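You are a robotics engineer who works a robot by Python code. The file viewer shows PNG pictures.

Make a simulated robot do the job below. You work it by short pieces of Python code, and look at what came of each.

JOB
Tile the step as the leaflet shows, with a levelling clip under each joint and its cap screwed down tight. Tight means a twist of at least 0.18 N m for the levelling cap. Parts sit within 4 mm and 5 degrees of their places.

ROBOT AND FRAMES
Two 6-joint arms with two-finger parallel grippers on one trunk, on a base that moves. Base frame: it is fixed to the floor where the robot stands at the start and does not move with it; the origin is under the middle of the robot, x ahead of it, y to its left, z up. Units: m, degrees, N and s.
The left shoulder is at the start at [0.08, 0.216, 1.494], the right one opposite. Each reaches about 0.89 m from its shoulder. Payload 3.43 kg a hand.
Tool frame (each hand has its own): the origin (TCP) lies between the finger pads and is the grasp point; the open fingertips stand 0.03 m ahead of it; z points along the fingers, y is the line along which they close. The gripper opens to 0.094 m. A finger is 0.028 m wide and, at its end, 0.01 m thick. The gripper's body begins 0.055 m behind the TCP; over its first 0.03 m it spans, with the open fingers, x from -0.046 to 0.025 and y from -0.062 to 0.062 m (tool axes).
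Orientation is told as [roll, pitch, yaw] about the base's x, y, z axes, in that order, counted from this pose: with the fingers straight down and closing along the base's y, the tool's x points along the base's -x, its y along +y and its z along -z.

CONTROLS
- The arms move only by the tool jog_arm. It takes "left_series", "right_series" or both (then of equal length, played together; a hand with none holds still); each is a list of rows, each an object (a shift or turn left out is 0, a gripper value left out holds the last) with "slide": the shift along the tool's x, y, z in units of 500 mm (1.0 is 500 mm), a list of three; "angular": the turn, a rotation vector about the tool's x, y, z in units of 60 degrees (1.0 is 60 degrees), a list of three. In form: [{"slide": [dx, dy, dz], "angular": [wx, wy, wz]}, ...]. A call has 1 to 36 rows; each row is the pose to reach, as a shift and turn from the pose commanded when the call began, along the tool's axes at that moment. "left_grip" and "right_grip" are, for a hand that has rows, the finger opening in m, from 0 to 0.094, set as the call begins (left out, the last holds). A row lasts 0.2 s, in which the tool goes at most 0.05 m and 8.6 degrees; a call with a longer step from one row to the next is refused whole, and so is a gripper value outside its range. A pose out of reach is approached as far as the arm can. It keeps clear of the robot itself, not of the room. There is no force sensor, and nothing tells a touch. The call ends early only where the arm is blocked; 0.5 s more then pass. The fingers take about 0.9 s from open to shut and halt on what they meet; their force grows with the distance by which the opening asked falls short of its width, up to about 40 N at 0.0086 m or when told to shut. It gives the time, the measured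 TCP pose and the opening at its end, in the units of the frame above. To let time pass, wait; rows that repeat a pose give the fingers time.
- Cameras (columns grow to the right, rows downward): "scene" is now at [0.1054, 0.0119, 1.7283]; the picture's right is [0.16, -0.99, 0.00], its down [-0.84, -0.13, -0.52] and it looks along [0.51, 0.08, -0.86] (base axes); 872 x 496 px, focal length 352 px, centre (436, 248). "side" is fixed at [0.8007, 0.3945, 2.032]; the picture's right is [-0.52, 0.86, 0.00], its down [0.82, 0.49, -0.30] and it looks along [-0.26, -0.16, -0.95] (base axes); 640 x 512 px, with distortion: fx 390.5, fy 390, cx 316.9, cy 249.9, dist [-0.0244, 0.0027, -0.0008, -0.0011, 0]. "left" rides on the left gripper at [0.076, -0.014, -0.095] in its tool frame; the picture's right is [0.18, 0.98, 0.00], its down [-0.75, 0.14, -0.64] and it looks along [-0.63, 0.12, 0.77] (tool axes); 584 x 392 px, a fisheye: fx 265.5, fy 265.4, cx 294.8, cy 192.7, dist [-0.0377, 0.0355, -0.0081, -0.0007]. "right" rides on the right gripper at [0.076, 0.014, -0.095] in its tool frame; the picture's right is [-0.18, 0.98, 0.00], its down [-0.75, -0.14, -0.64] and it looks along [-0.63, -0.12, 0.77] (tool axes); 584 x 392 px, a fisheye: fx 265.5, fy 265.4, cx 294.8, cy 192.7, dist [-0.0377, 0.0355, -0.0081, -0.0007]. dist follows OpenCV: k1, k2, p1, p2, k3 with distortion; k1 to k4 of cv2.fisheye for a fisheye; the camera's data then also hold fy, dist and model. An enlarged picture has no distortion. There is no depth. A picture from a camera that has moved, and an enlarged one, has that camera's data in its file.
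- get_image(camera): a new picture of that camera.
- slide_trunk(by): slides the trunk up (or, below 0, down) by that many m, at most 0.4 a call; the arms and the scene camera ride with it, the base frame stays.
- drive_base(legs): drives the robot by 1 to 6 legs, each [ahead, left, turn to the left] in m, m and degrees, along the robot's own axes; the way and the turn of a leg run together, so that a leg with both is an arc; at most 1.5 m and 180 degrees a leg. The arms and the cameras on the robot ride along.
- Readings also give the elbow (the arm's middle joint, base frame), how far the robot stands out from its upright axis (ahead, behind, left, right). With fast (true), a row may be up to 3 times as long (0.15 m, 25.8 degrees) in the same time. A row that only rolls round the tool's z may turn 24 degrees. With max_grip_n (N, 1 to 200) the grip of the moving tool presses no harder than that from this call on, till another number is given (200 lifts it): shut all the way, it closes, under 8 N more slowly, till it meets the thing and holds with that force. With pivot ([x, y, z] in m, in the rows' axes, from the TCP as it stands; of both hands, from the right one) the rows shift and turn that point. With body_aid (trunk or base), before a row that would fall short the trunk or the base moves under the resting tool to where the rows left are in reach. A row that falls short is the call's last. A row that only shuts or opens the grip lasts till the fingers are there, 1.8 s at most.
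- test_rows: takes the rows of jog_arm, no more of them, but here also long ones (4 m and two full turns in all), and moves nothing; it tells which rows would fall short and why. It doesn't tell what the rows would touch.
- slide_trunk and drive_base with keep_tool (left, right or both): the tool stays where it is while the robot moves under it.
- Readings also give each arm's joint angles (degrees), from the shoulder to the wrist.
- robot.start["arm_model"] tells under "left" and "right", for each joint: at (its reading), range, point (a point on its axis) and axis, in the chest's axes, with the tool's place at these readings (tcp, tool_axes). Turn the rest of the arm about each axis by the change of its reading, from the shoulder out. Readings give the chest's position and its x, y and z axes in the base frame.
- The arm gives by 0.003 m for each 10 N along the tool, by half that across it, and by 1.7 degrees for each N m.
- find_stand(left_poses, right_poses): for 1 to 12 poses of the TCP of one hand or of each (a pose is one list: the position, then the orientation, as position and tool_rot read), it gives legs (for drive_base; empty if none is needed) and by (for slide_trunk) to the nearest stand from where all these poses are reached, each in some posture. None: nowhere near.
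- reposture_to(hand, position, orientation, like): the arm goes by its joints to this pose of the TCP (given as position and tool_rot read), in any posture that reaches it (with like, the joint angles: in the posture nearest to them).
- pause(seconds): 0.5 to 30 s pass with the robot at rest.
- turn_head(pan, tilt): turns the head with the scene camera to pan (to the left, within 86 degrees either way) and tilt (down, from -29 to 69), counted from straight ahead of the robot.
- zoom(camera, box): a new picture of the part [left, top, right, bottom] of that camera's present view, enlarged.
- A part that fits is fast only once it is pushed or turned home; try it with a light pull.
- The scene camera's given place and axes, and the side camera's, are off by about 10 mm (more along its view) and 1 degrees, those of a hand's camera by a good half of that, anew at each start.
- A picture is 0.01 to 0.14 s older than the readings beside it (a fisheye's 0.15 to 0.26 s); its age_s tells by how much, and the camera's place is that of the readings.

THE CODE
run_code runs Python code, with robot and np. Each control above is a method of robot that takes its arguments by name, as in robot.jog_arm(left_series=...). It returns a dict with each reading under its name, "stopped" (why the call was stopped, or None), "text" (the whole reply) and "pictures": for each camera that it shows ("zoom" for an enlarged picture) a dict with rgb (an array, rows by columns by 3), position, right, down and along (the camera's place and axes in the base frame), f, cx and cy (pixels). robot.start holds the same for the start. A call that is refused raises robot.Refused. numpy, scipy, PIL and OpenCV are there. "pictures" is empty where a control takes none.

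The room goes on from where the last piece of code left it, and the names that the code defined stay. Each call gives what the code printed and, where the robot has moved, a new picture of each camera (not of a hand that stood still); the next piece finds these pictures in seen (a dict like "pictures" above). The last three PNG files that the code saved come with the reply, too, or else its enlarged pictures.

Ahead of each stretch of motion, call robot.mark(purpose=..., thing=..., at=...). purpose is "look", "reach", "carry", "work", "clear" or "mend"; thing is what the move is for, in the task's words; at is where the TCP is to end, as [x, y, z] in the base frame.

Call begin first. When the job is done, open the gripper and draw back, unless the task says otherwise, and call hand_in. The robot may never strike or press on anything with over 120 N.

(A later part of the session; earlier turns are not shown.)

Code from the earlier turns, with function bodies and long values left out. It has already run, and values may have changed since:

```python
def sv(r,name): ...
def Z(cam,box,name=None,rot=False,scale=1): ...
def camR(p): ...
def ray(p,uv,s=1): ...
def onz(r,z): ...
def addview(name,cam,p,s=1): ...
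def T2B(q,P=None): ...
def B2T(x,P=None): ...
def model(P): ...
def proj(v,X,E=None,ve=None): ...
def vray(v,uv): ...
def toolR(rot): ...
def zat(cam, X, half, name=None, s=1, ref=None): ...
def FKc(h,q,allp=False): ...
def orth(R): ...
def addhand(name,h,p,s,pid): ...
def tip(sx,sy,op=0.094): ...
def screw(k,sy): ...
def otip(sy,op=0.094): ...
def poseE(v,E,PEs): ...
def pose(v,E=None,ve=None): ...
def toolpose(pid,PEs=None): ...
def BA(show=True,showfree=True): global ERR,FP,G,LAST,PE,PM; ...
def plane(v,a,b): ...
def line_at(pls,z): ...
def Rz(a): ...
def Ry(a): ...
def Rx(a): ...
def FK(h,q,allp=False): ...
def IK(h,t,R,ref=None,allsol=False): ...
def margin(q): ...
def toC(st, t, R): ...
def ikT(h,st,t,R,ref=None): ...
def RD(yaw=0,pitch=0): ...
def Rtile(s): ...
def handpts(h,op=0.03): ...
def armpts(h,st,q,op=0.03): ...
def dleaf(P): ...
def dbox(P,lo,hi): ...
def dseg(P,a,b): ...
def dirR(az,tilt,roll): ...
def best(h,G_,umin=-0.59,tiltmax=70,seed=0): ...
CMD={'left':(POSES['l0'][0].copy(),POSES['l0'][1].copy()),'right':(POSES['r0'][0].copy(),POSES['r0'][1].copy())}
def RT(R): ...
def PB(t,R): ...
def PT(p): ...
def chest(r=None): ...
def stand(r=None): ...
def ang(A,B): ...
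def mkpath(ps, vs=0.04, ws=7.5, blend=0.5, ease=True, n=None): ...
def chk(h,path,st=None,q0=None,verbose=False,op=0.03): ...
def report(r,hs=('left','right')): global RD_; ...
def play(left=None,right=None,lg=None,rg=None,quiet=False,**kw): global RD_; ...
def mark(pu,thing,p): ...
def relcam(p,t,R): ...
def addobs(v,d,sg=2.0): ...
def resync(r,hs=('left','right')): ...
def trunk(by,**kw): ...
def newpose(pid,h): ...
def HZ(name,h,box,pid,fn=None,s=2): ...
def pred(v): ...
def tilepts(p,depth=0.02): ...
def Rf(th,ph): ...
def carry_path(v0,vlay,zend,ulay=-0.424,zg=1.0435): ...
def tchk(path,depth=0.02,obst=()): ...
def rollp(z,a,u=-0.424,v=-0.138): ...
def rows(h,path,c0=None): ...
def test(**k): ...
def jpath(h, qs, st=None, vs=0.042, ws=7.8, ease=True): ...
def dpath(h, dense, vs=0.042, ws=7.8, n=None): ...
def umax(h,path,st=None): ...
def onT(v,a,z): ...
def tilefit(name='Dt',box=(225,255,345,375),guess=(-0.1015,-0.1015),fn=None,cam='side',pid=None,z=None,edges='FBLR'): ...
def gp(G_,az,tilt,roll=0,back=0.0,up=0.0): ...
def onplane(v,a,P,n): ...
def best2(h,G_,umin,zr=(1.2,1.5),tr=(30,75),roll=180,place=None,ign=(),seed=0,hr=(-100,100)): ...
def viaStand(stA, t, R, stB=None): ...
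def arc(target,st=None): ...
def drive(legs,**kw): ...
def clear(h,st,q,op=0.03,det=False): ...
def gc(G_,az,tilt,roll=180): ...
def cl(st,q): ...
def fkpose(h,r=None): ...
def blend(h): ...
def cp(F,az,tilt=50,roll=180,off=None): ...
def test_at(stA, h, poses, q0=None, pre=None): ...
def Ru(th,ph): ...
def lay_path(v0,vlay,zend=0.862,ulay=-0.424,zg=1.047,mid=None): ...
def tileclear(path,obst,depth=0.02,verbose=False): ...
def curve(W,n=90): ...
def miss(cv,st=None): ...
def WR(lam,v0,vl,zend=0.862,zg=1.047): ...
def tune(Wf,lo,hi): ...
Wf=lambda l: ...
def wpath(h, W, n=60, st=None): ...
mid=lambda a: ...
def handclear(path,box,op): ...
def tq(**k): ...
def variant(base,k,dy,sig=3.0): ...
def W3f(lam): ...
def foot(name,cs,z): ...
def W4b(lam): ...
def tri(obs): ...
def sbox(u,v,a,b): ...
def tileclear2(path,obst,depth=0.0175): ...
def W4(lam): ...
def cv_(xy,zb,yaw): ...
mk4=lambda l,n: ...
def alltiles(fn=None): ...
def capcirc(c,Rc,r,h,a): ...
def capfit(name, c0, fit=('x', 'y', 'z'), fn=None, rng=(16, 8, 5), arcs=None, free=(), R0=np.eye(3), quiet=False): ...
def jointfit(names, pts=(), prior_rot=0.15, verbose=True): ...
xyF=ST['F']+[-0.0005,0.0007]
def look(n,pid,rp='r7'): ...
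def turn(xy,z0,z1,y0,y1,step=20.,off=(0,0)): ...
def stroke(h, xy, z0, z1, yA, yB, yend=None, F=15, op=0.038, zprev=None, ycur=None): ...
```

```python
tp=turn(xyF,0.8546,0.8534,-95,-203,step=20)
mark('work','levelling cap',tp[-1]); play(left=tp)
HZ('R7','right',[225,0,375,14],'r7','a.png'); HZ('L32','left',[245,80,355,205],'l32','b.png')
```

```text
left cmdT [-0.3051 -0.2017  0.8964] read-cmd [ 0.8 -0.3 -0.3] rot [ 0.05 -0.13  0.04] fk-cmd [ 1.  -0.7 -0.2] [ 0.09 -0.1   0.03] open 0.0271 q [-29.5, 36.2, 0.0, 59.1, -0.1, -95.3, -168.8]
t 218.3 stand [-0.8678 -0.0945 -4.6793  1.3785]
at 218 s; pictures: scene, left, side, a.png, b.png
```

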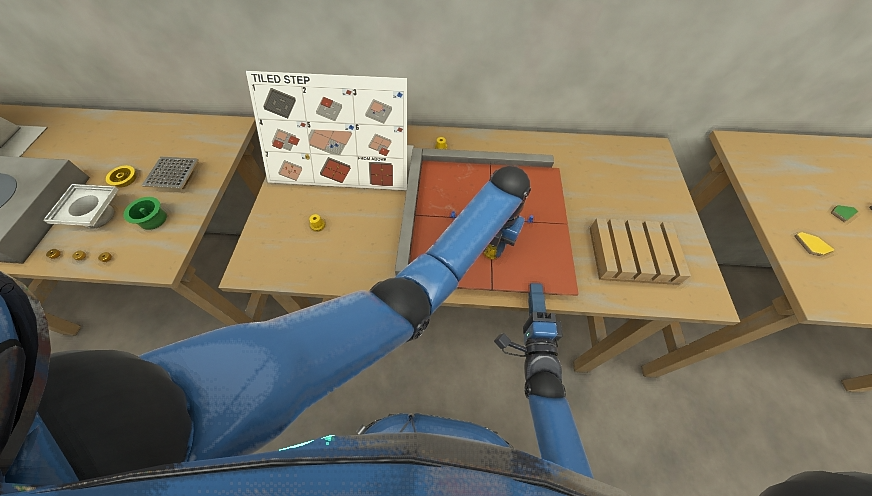

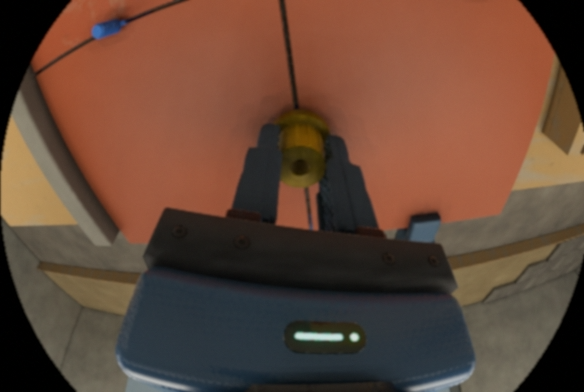

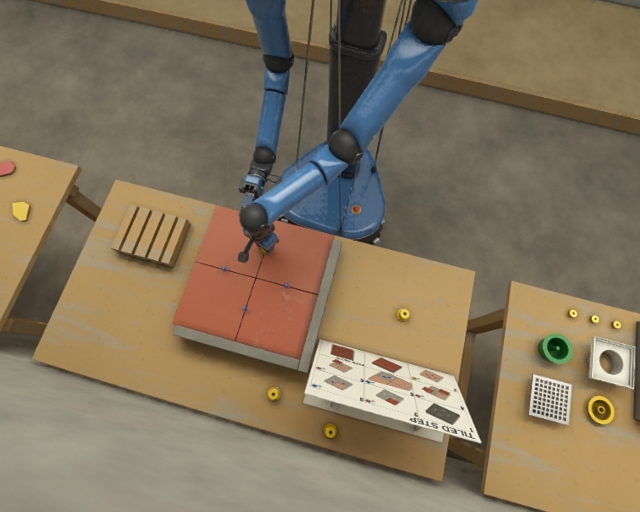

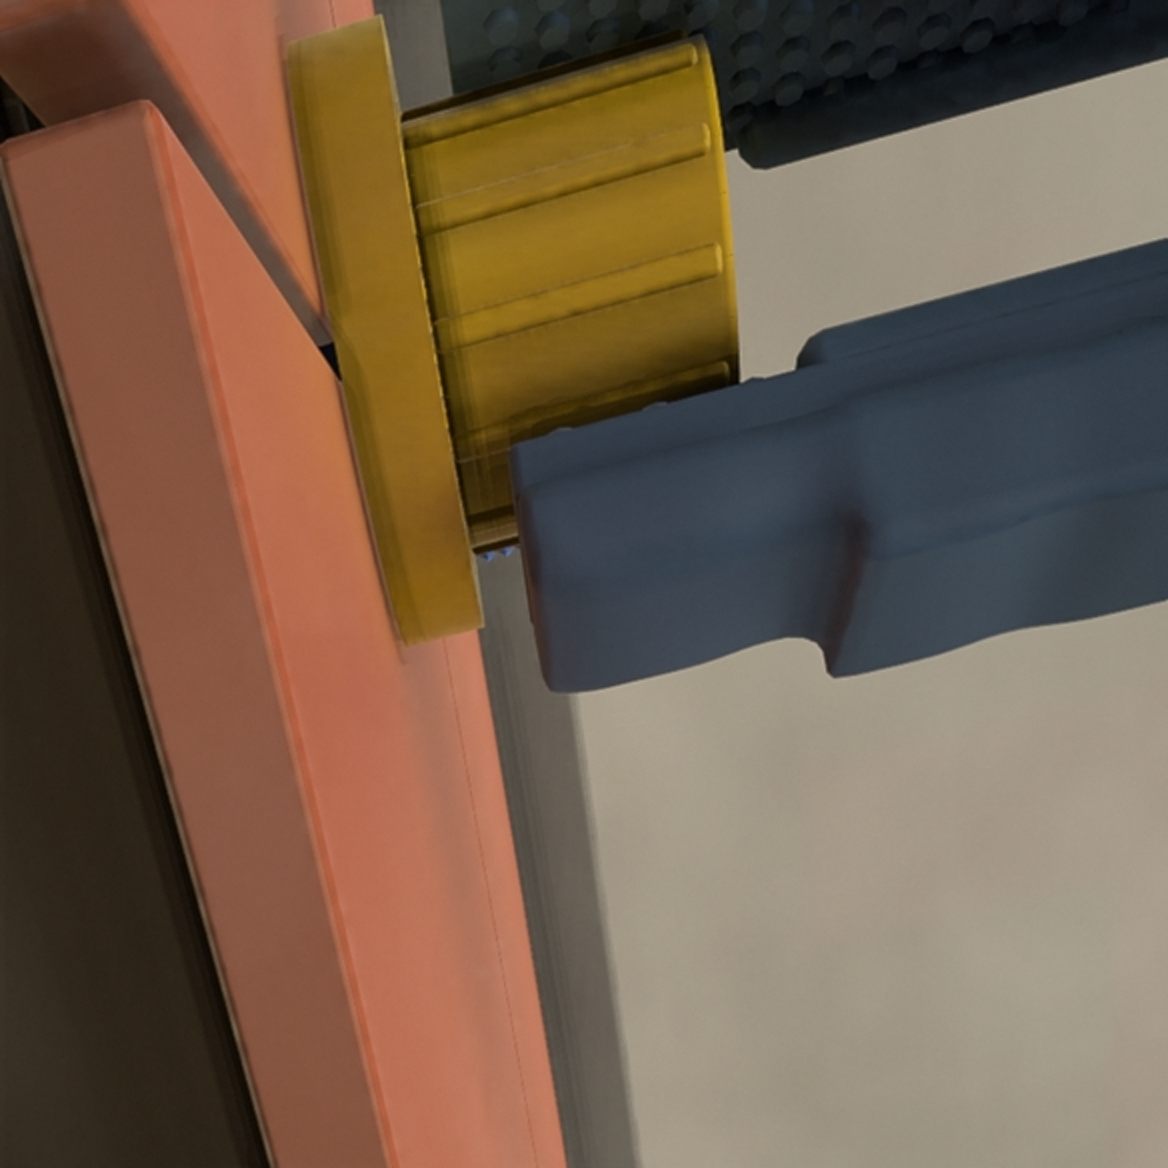

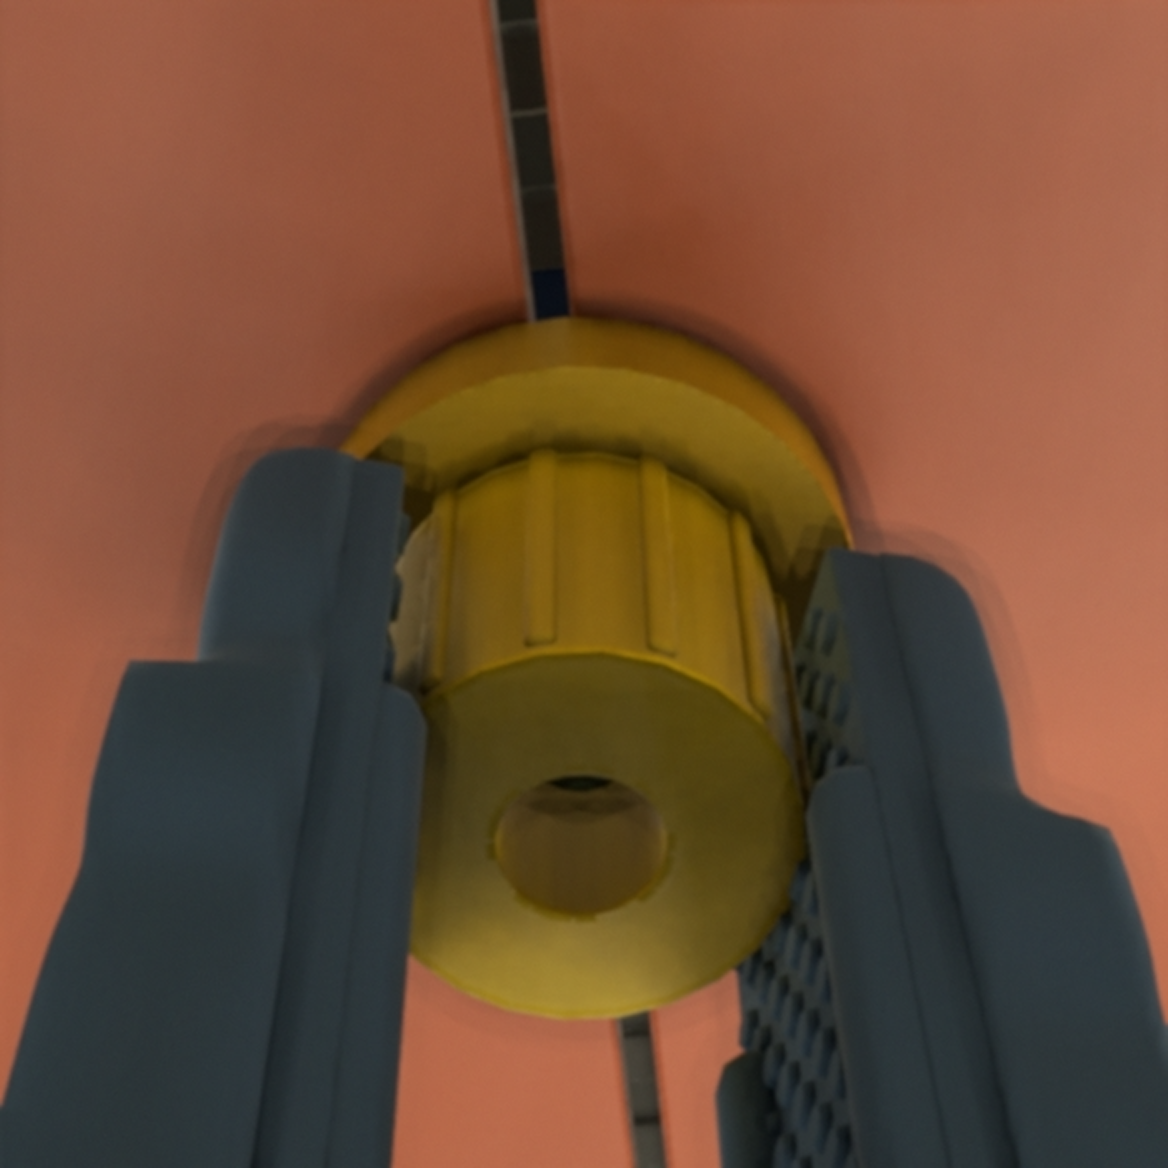

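```python
mark('reach','levelling cap',CMD['left']); play(left=[CMD['left']]+turn(xyF,0.8534,0.8534,-203,0,step=23.5),lg=0.038,quiet=True)
mark('work','levelling cap',CMD['left']); play(left=[CMD['left']],lg=0.0,max_grip_n=15)
HZ('L33','left',[245,80,355,205],'l33','c.png')
play(left=turn(xyF,0.8534,0.853,0,-50,step=16))
HZ('R7','right',[225,0,375,14],'r7','a.png'); HZ('L34','left',[245,80,355,205],'l34','b.png')
```

```text
left cmdT [-0.3051 -0.2017  0.8964] read-cmd [1.6 0.3 0.9] rot [ 0.   -0.1   0.04] fk-cmd [ 0.8 -0.9  0. ] [-0.   -0.05 -0.18] open 0.0262 q [-29.5, 36.2, 0.0, 59.1, 0.0, -95.3, 34.0]
t 223.1 stand [-0.8679 -0.0944 -4.6805  1.3786]
left cmdT [-0.3051 -0.2017  0.896 ] read-cmd [1.2 0.2 1. ] rot [ 0.12 -0.29 -0.26] fk-cmd [ 0.3 -0.8 -0.1] [ 0.11 -0.23 -0.26] open 0.0261 q [-29.6, 36.0, 0.0, 59.4, -0.2, -95.3, -16.0]
t 224.7 stand [-0.8676 -0.0943 -4.6805  1.3785]
at 225 s; pictures: scene, left, side, c.png, a.png, b.png
```

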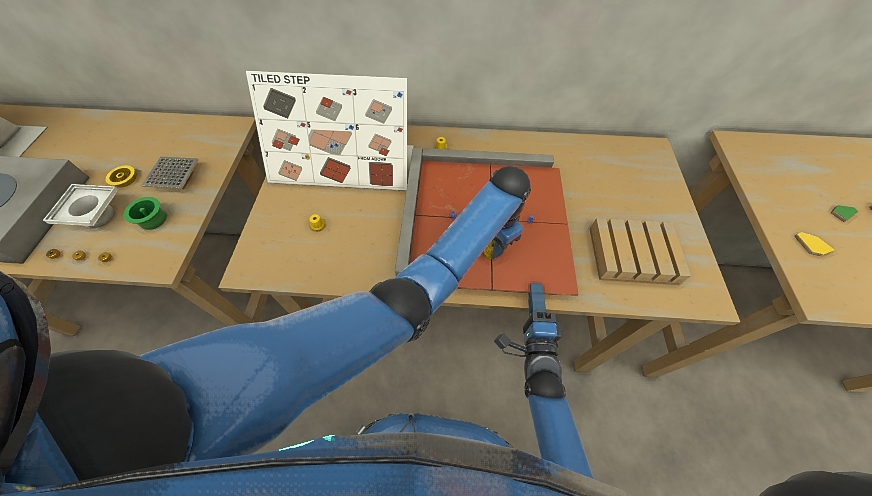

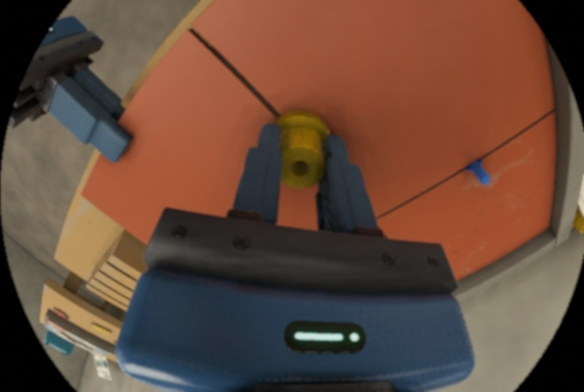

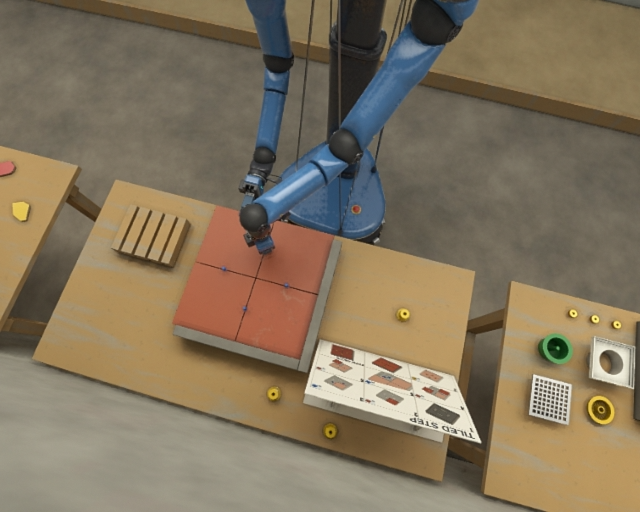

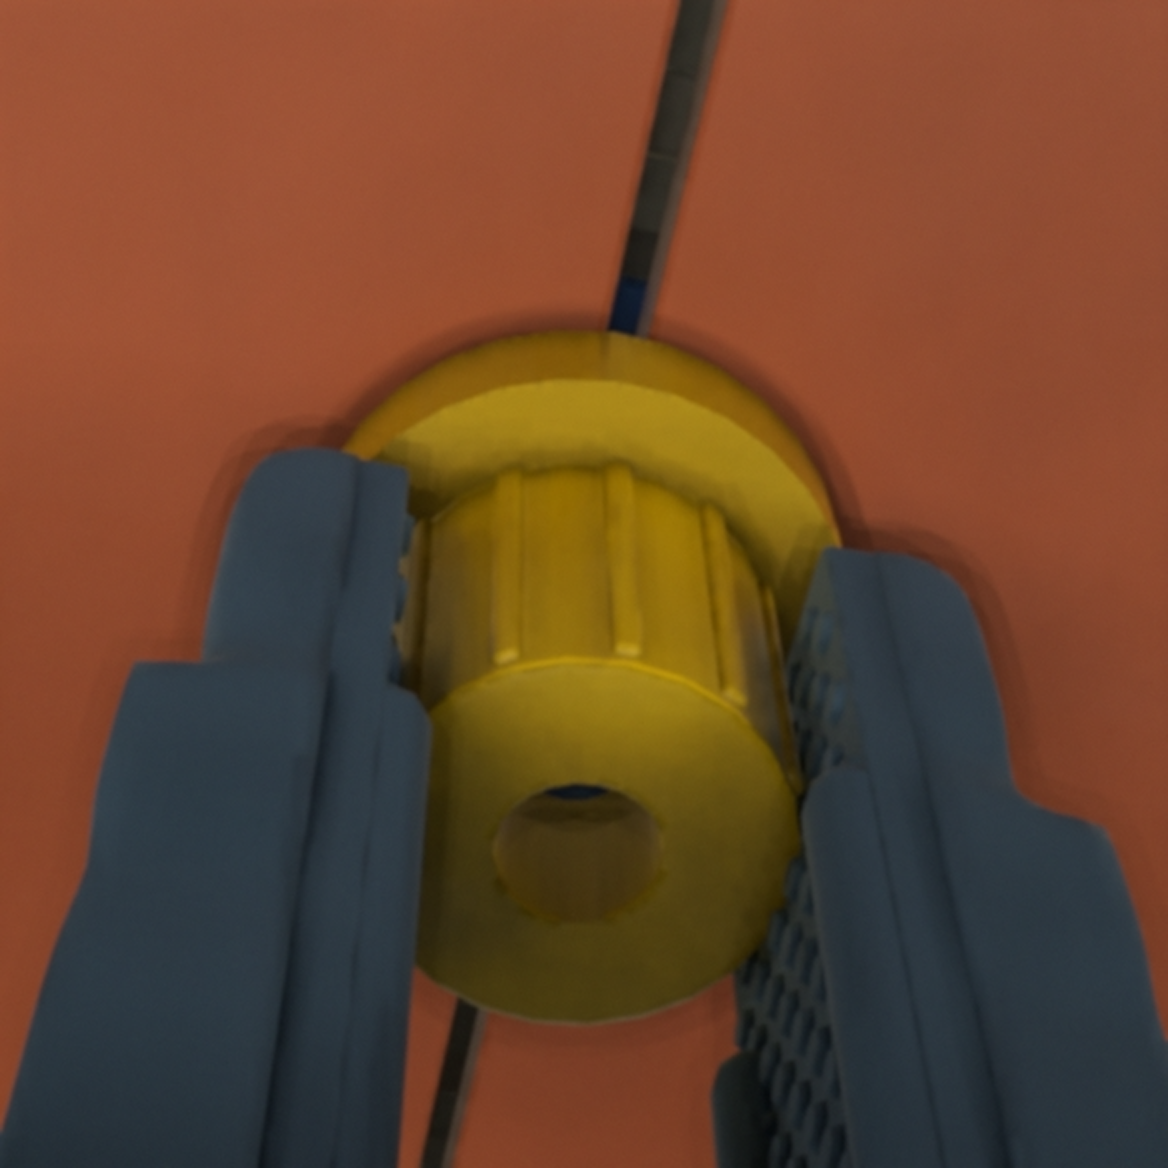

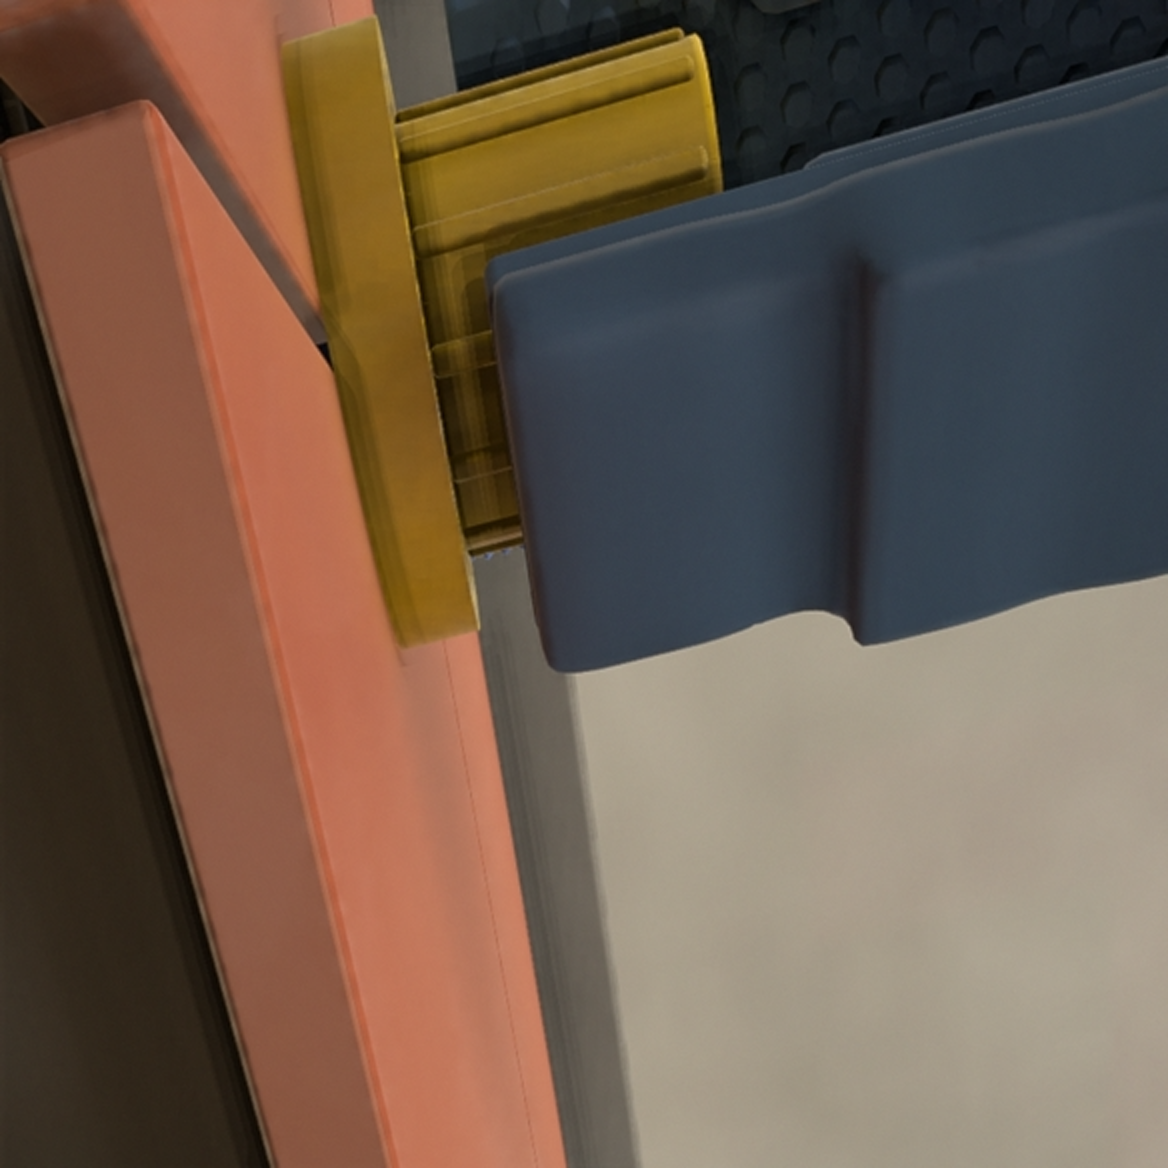

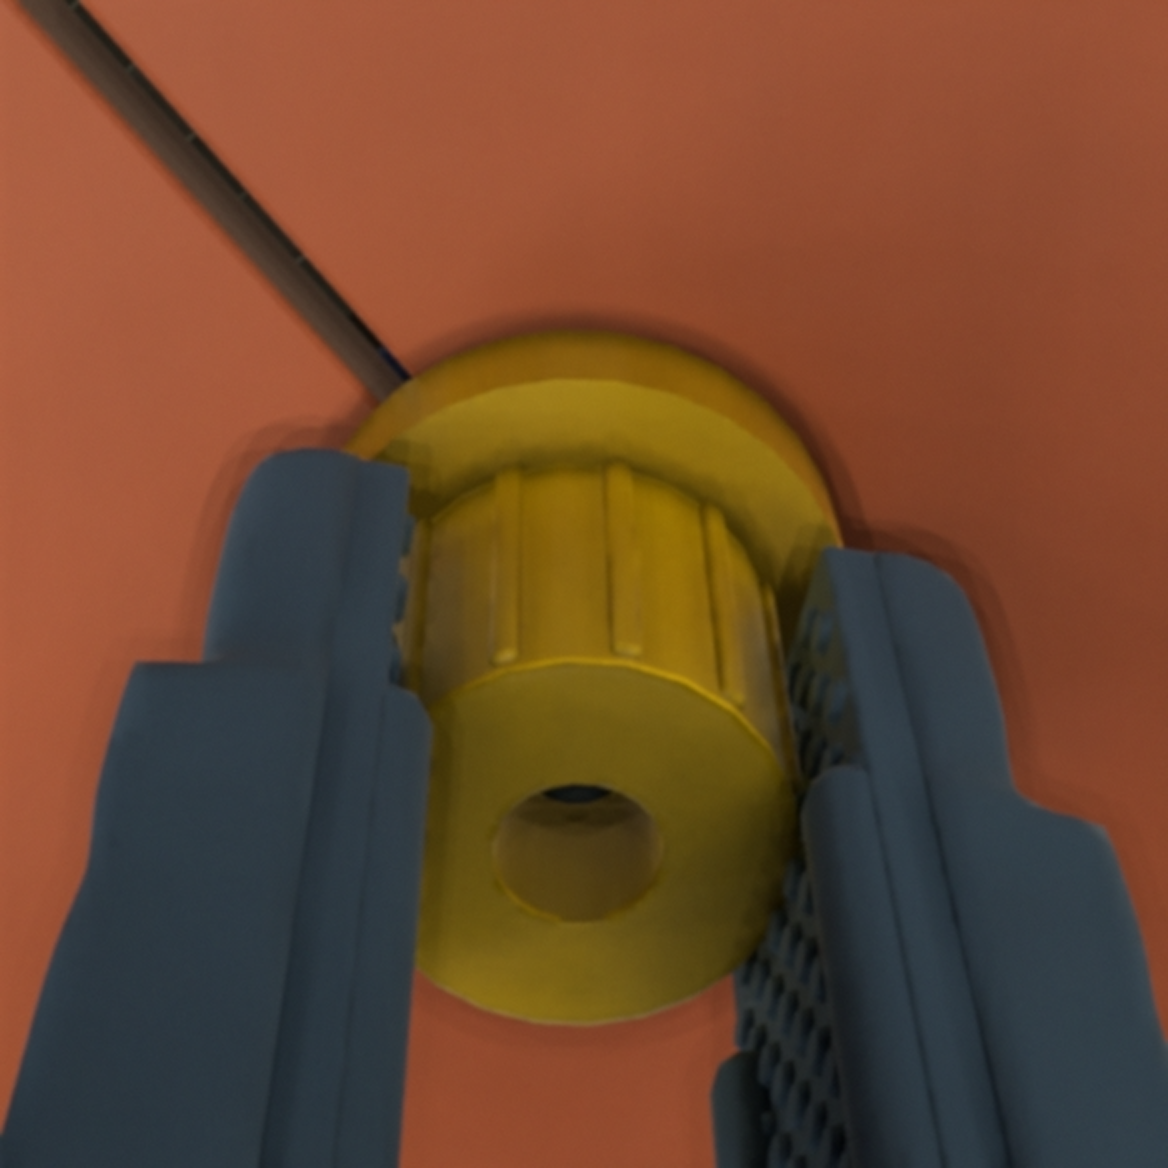

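```python
play(left=turn(xyF,0.853,0.8528,-50,-90,step=14))
HZ('R7','right',[225,0,375,14],'r7','a.png'); HZ('L35','left',[245,80,355,205],'l35','b.png')
```

```text
left cmdT [-0.3051 -0.2017  0.8958] read-cmd [0.8 0.9 0.7] rot [ 0.1  -0.2  -0.16] fk-cmd [1.6 0.3 0.6] [-0.03 -0.25 -0.07] open 0.0253 q [-29.4, 36.0, 0.0, 59.5, -0.1, -95.3, -56.0]
t 226.2 stand [-0.8675 -0.0944 -4.6805  1.3785]
at 226 s; pictures: scene, left, side, a.png, b.png
```

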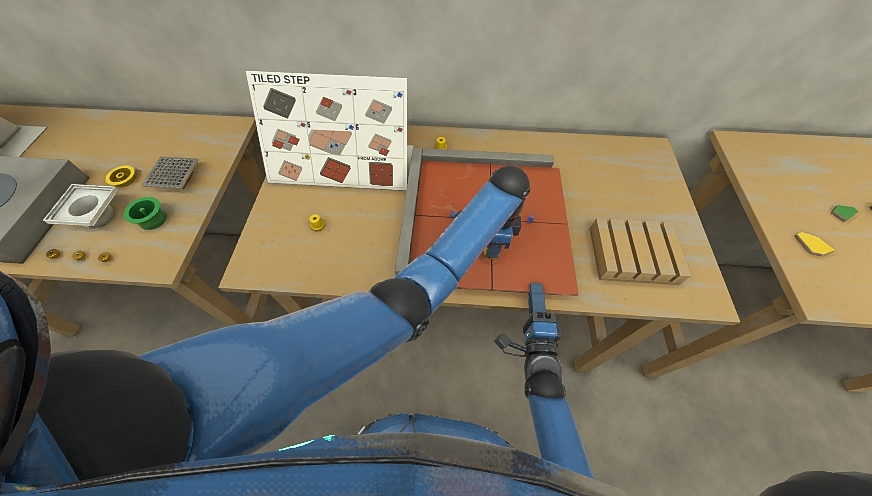

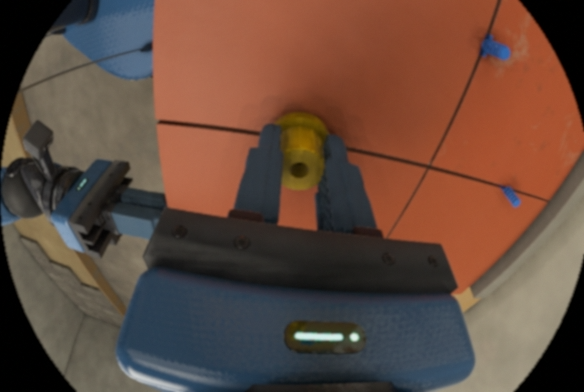

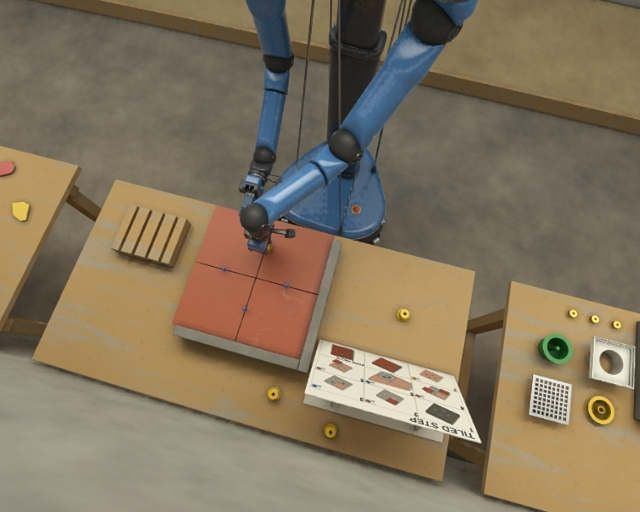

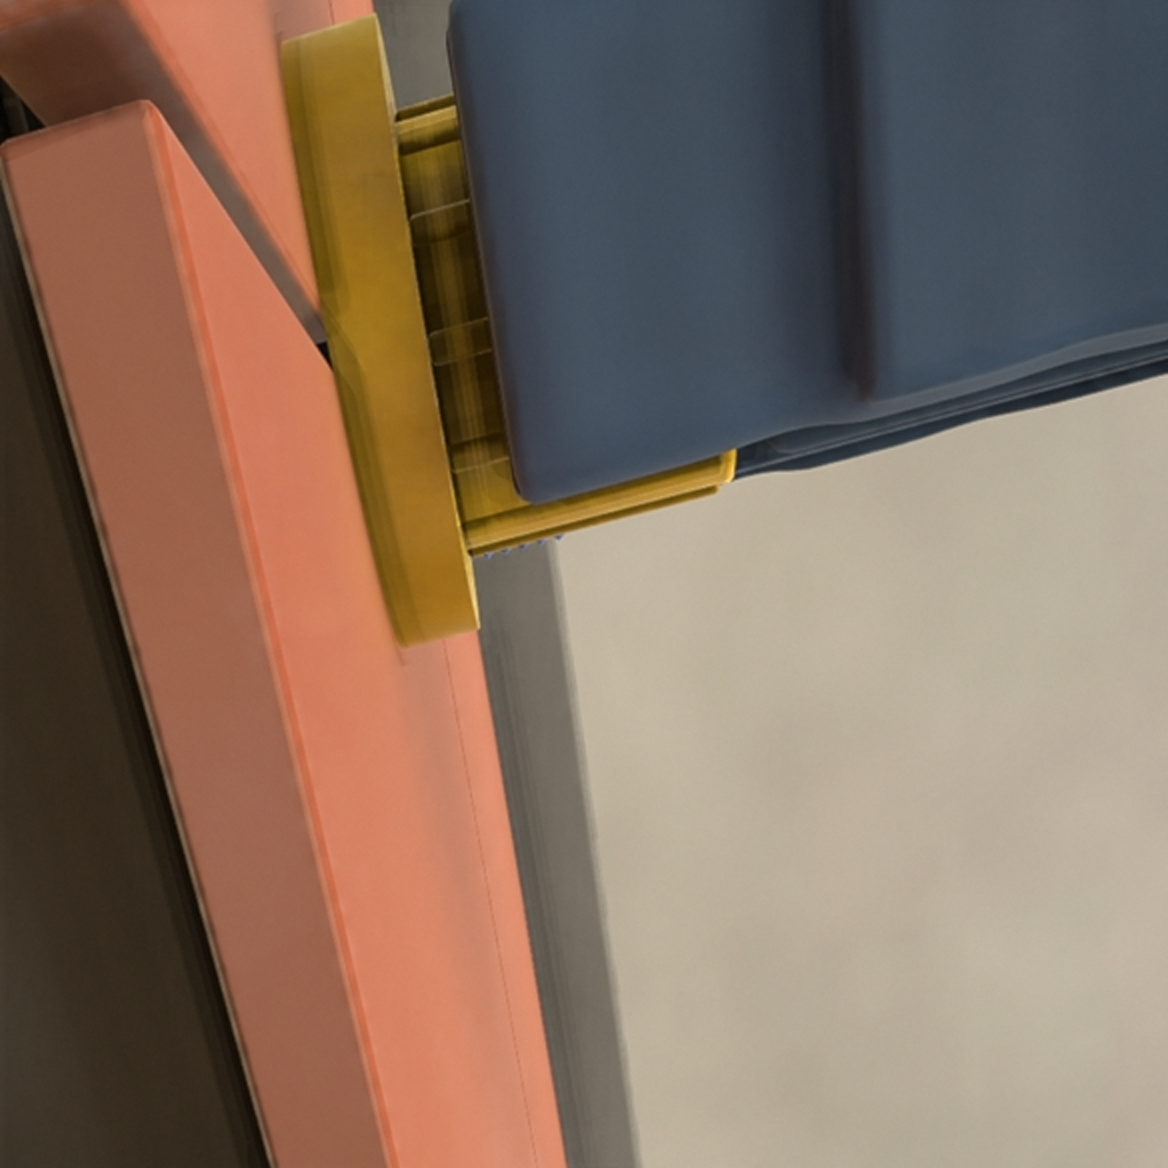

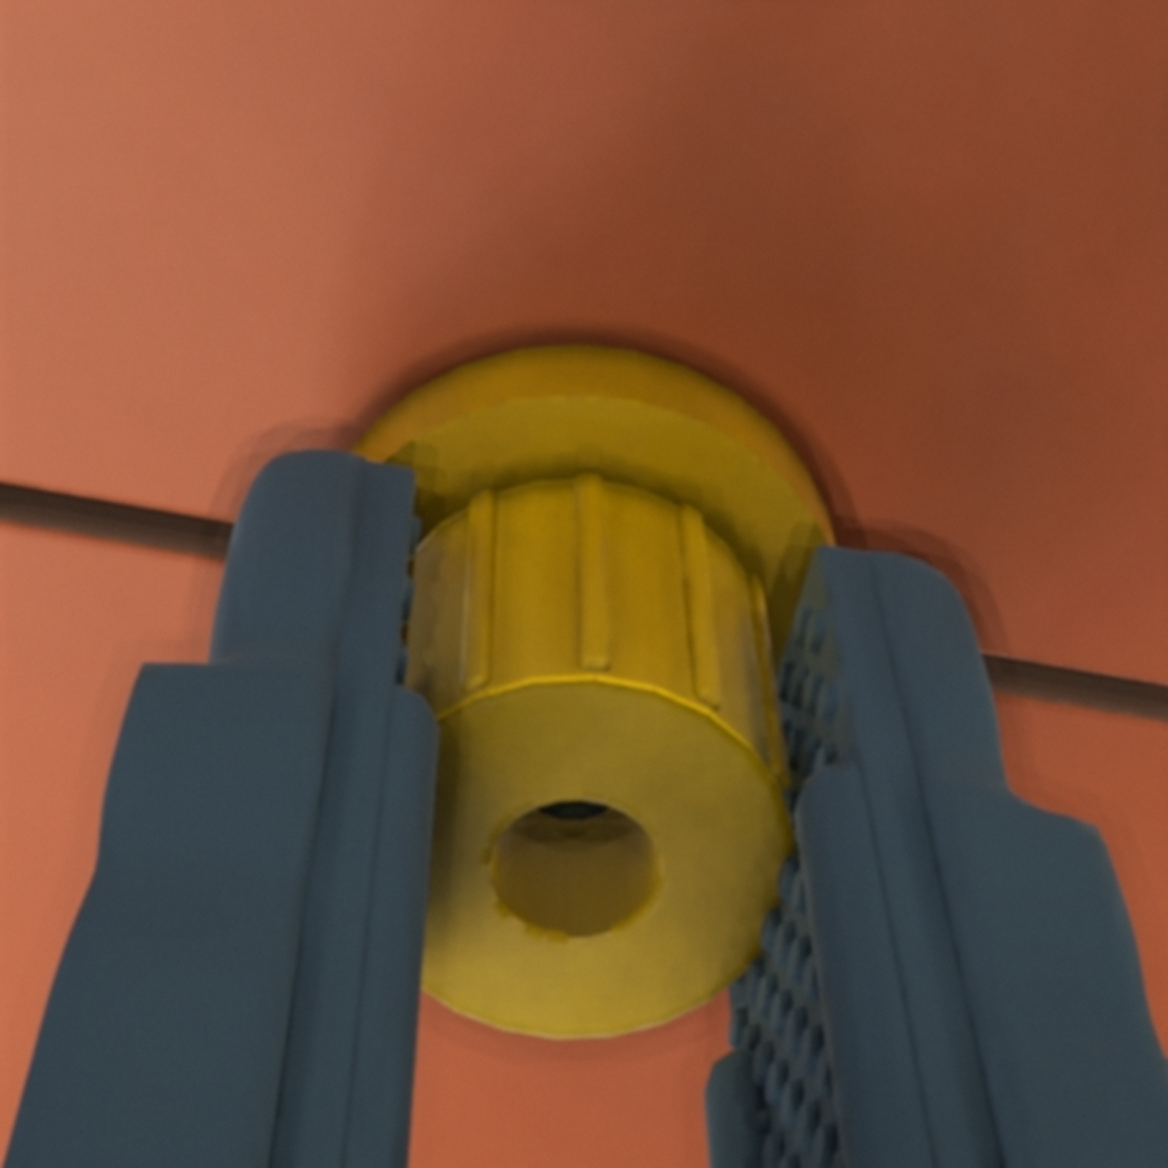

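```python
HZ('L35w','left',[200,0,584,300],'l35'); cor=jointfit(['L35w','L35'],prior_rot=0.4)
play(left=[CMD['left']],lg=0.0,max_grip_n=26)
HZ('L36','left',[245,80,355,205],'l36','c.png')
play(left=[cv_(xyF,0.8528,-92.5),cv_(xyF,0.8528,-95)])
HZ('R7','right',[225,0,375,14],'r7','a.png'); HZ('L37','left',[245,80,355,205],'l37','b.png'); HZ('L37w','left',[200,0,584,300],'l37'); cor=jointfit(['L37w','L37'],prior_rot=0.4)
```

```text
n 69 shift [-0.05 -0.73  0.66] rot [-0.4  -0.27  0.04] res mm 0.02 true TCP [-0.3044 -0.2015  0.8972]
left cmdT [-0.3051 -0.2017  0.8958] read-cmd [0.7 0.9 0.7] rot [-0.1  -0.2  -0.06] fk-cmd [0.9 0.2 0.2] [-0.12 -0.2   0.02] open 0.0252 q [-29.4, 35.9, 0.0, 59.6, 0.0, -95.3, -55.9]
t 226.5 stand [-0.8676 -0.0944 -4.6805  1.3785]
left cmdT [-0.3051 -0.2017  0.8958] read-cmd [0.8 0.9 0.7] rot [-0.03 -0.3   0.14] fk-cmd [0.9 0.2 0.2] [-0.11 -0.2   0.12] open 0.0252 q [-29.4, 35.9, 0.0, 59.6, 0.0, -95.3, -60.8]
t 227.3 stand [-0.8676 -0.0944 -4.6805  1.3785]
n 68 shift [ 0.05 -0.67  0.66] rot [-0.27 -0.06  1.62] res mm 0.04 true TCP [-0.3043 -0.2015  0.8972]
at 227 s; pictures: scene, left, side, c.png, a.png, b.png
```

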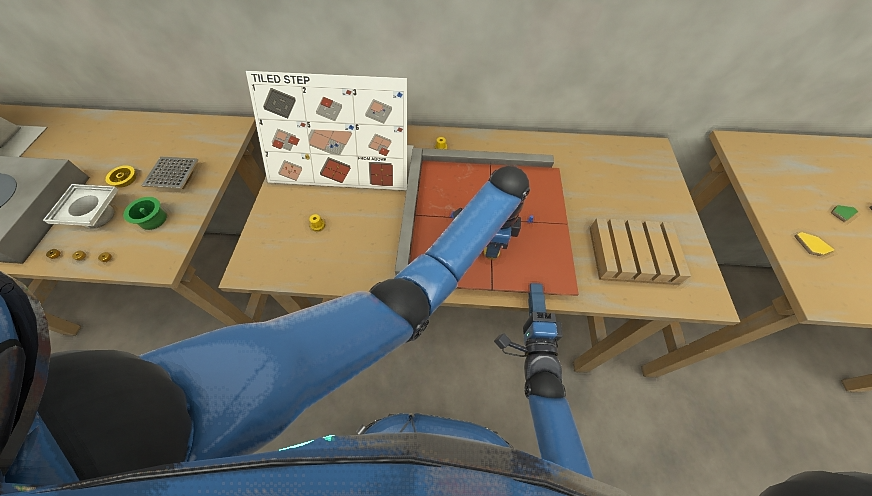

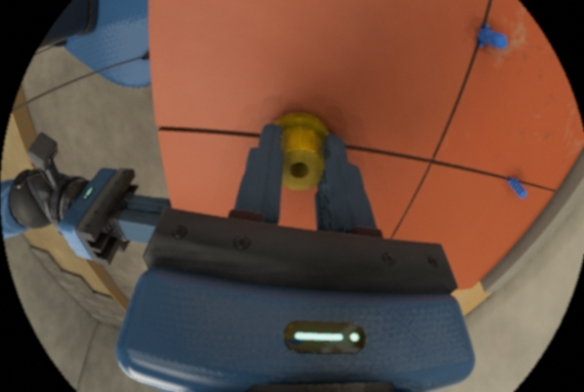

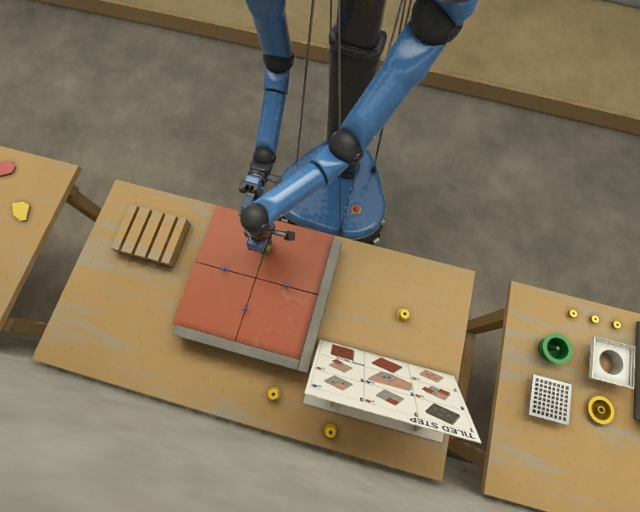

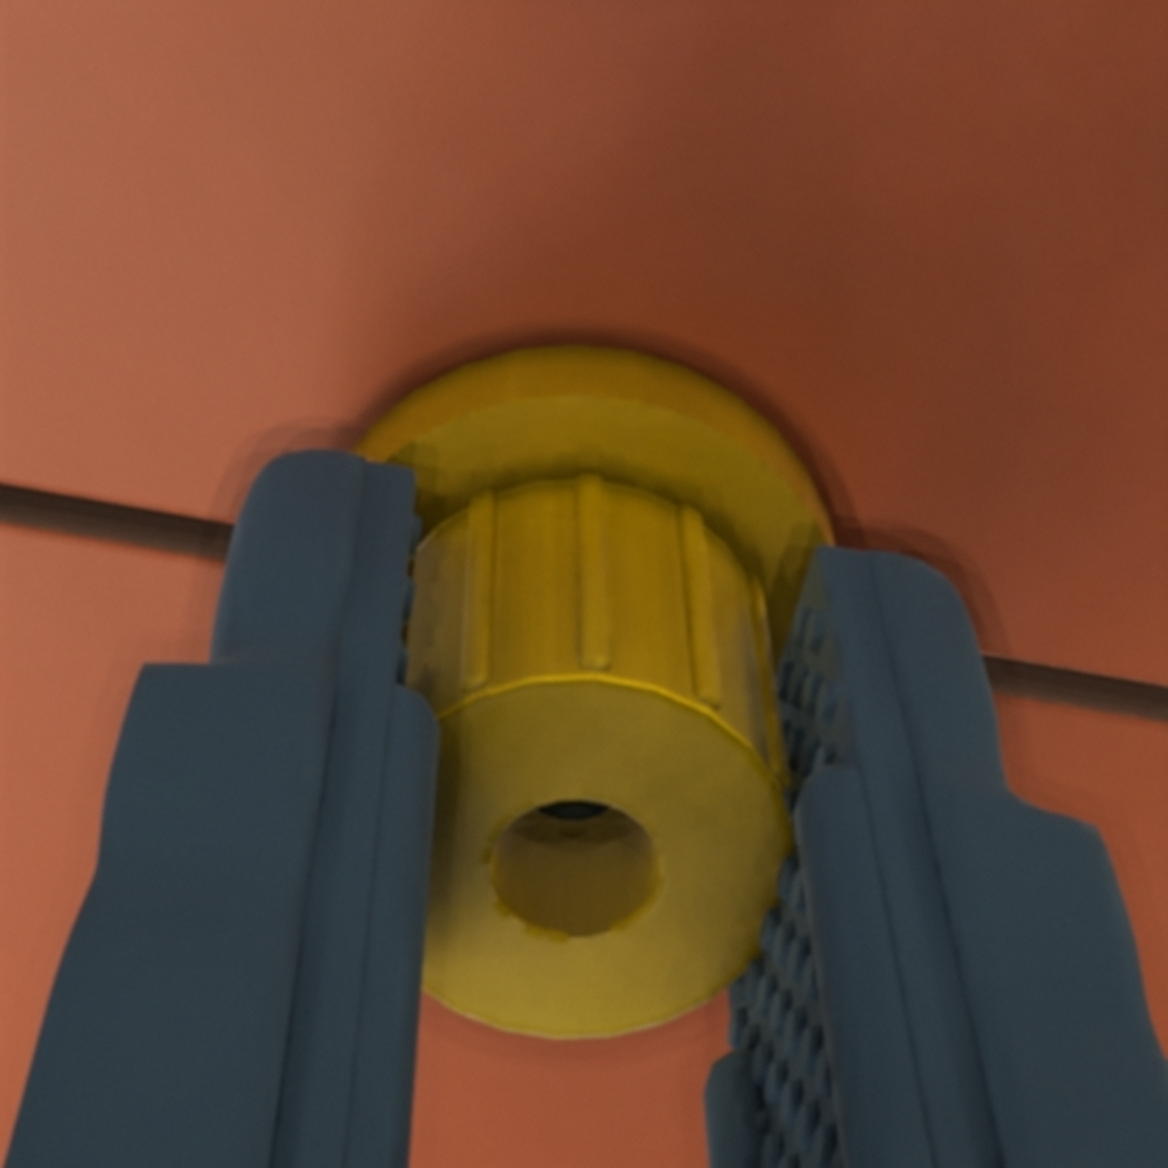

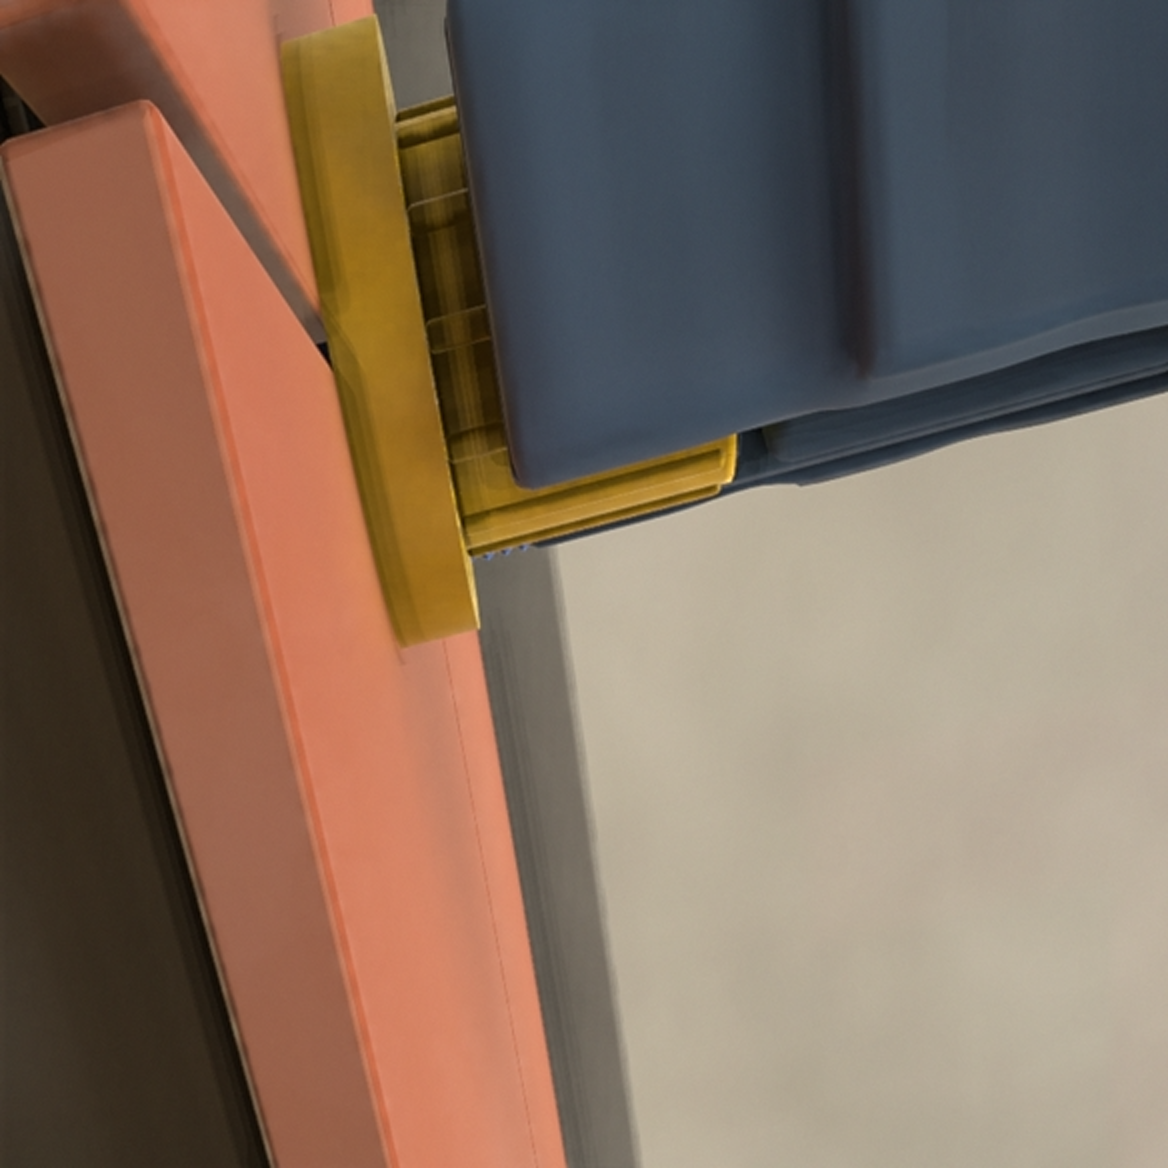

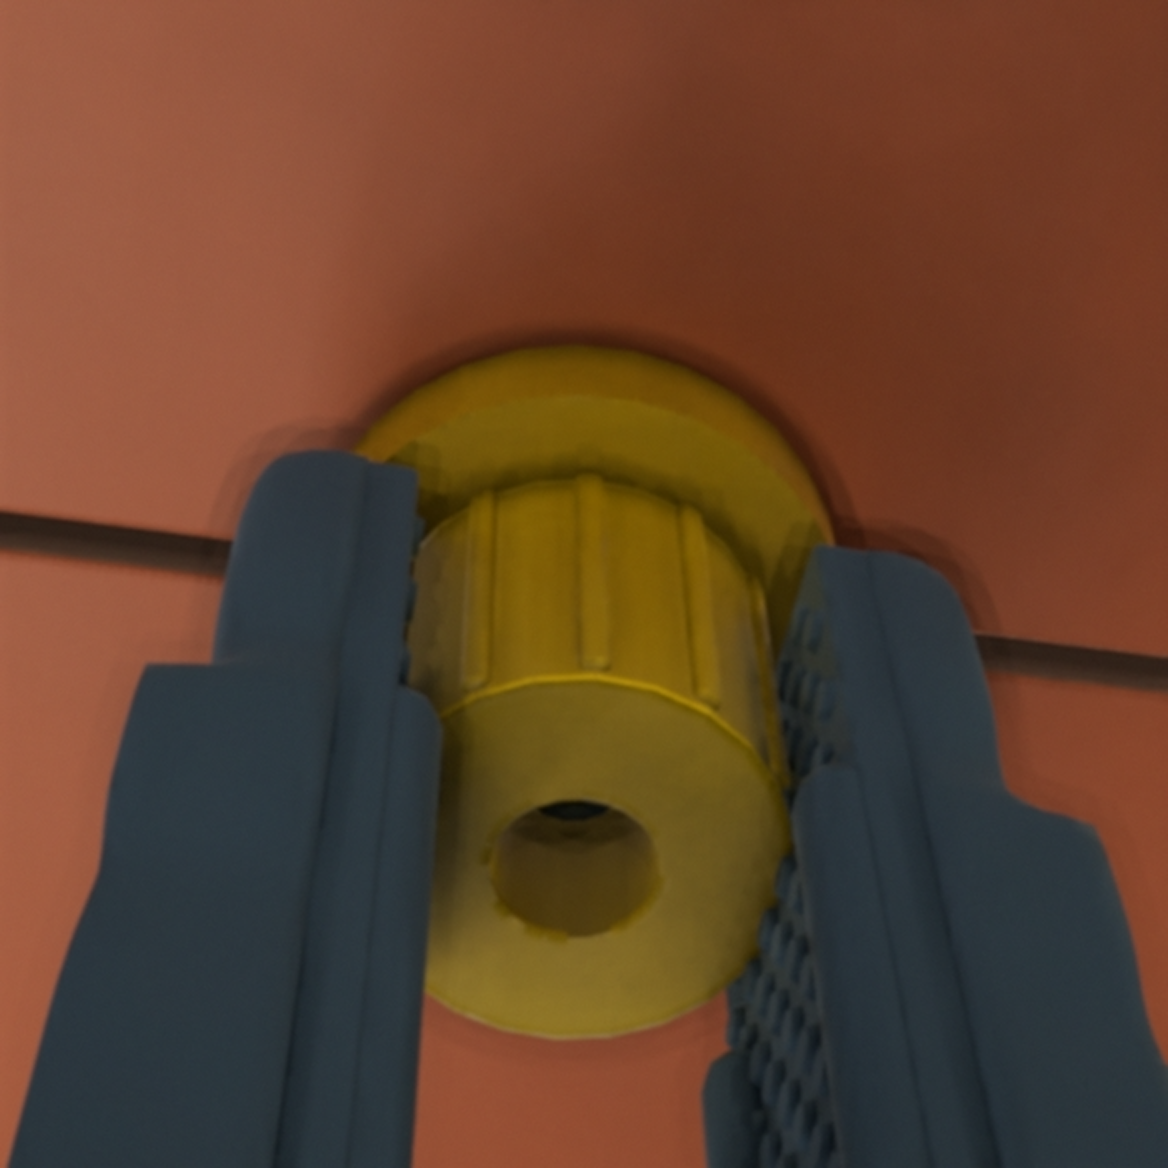

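```python
HZ('L37','left',[245,80,355,205],'l37','b.png'); p=HZ('L37w','left',[200,0,584,300],'l37'); cor=jointfit(['L37w','L37'],prior_rot=0.4)
print({k:v for k,v in p.items() if k!='rgb'})
r=robot.get_image(camera='left'); print(r['text'][:1500])
```

```text
n 68 shift [ 0.05 -0.68  0.66] rot [-0.27 -0.07  1.63] res mm 0.04 true TCP [-0.3043 -0.2015  0.8972]
{'position': array([0.5296, 0.1288, 0.991 ]), 'right': array([0.9236, 0.3833, 0.0029]), 'down': array([ 0.2919, -0.7082,  0.6429]), 'along': array([ 0.2485, -0.593 , -0.7659]), 'f': 136.1, 'cx': 291.8, 'cy': 291.8, 'age_s': 0.231}
taken
at 227 s; pictures: b.png
```

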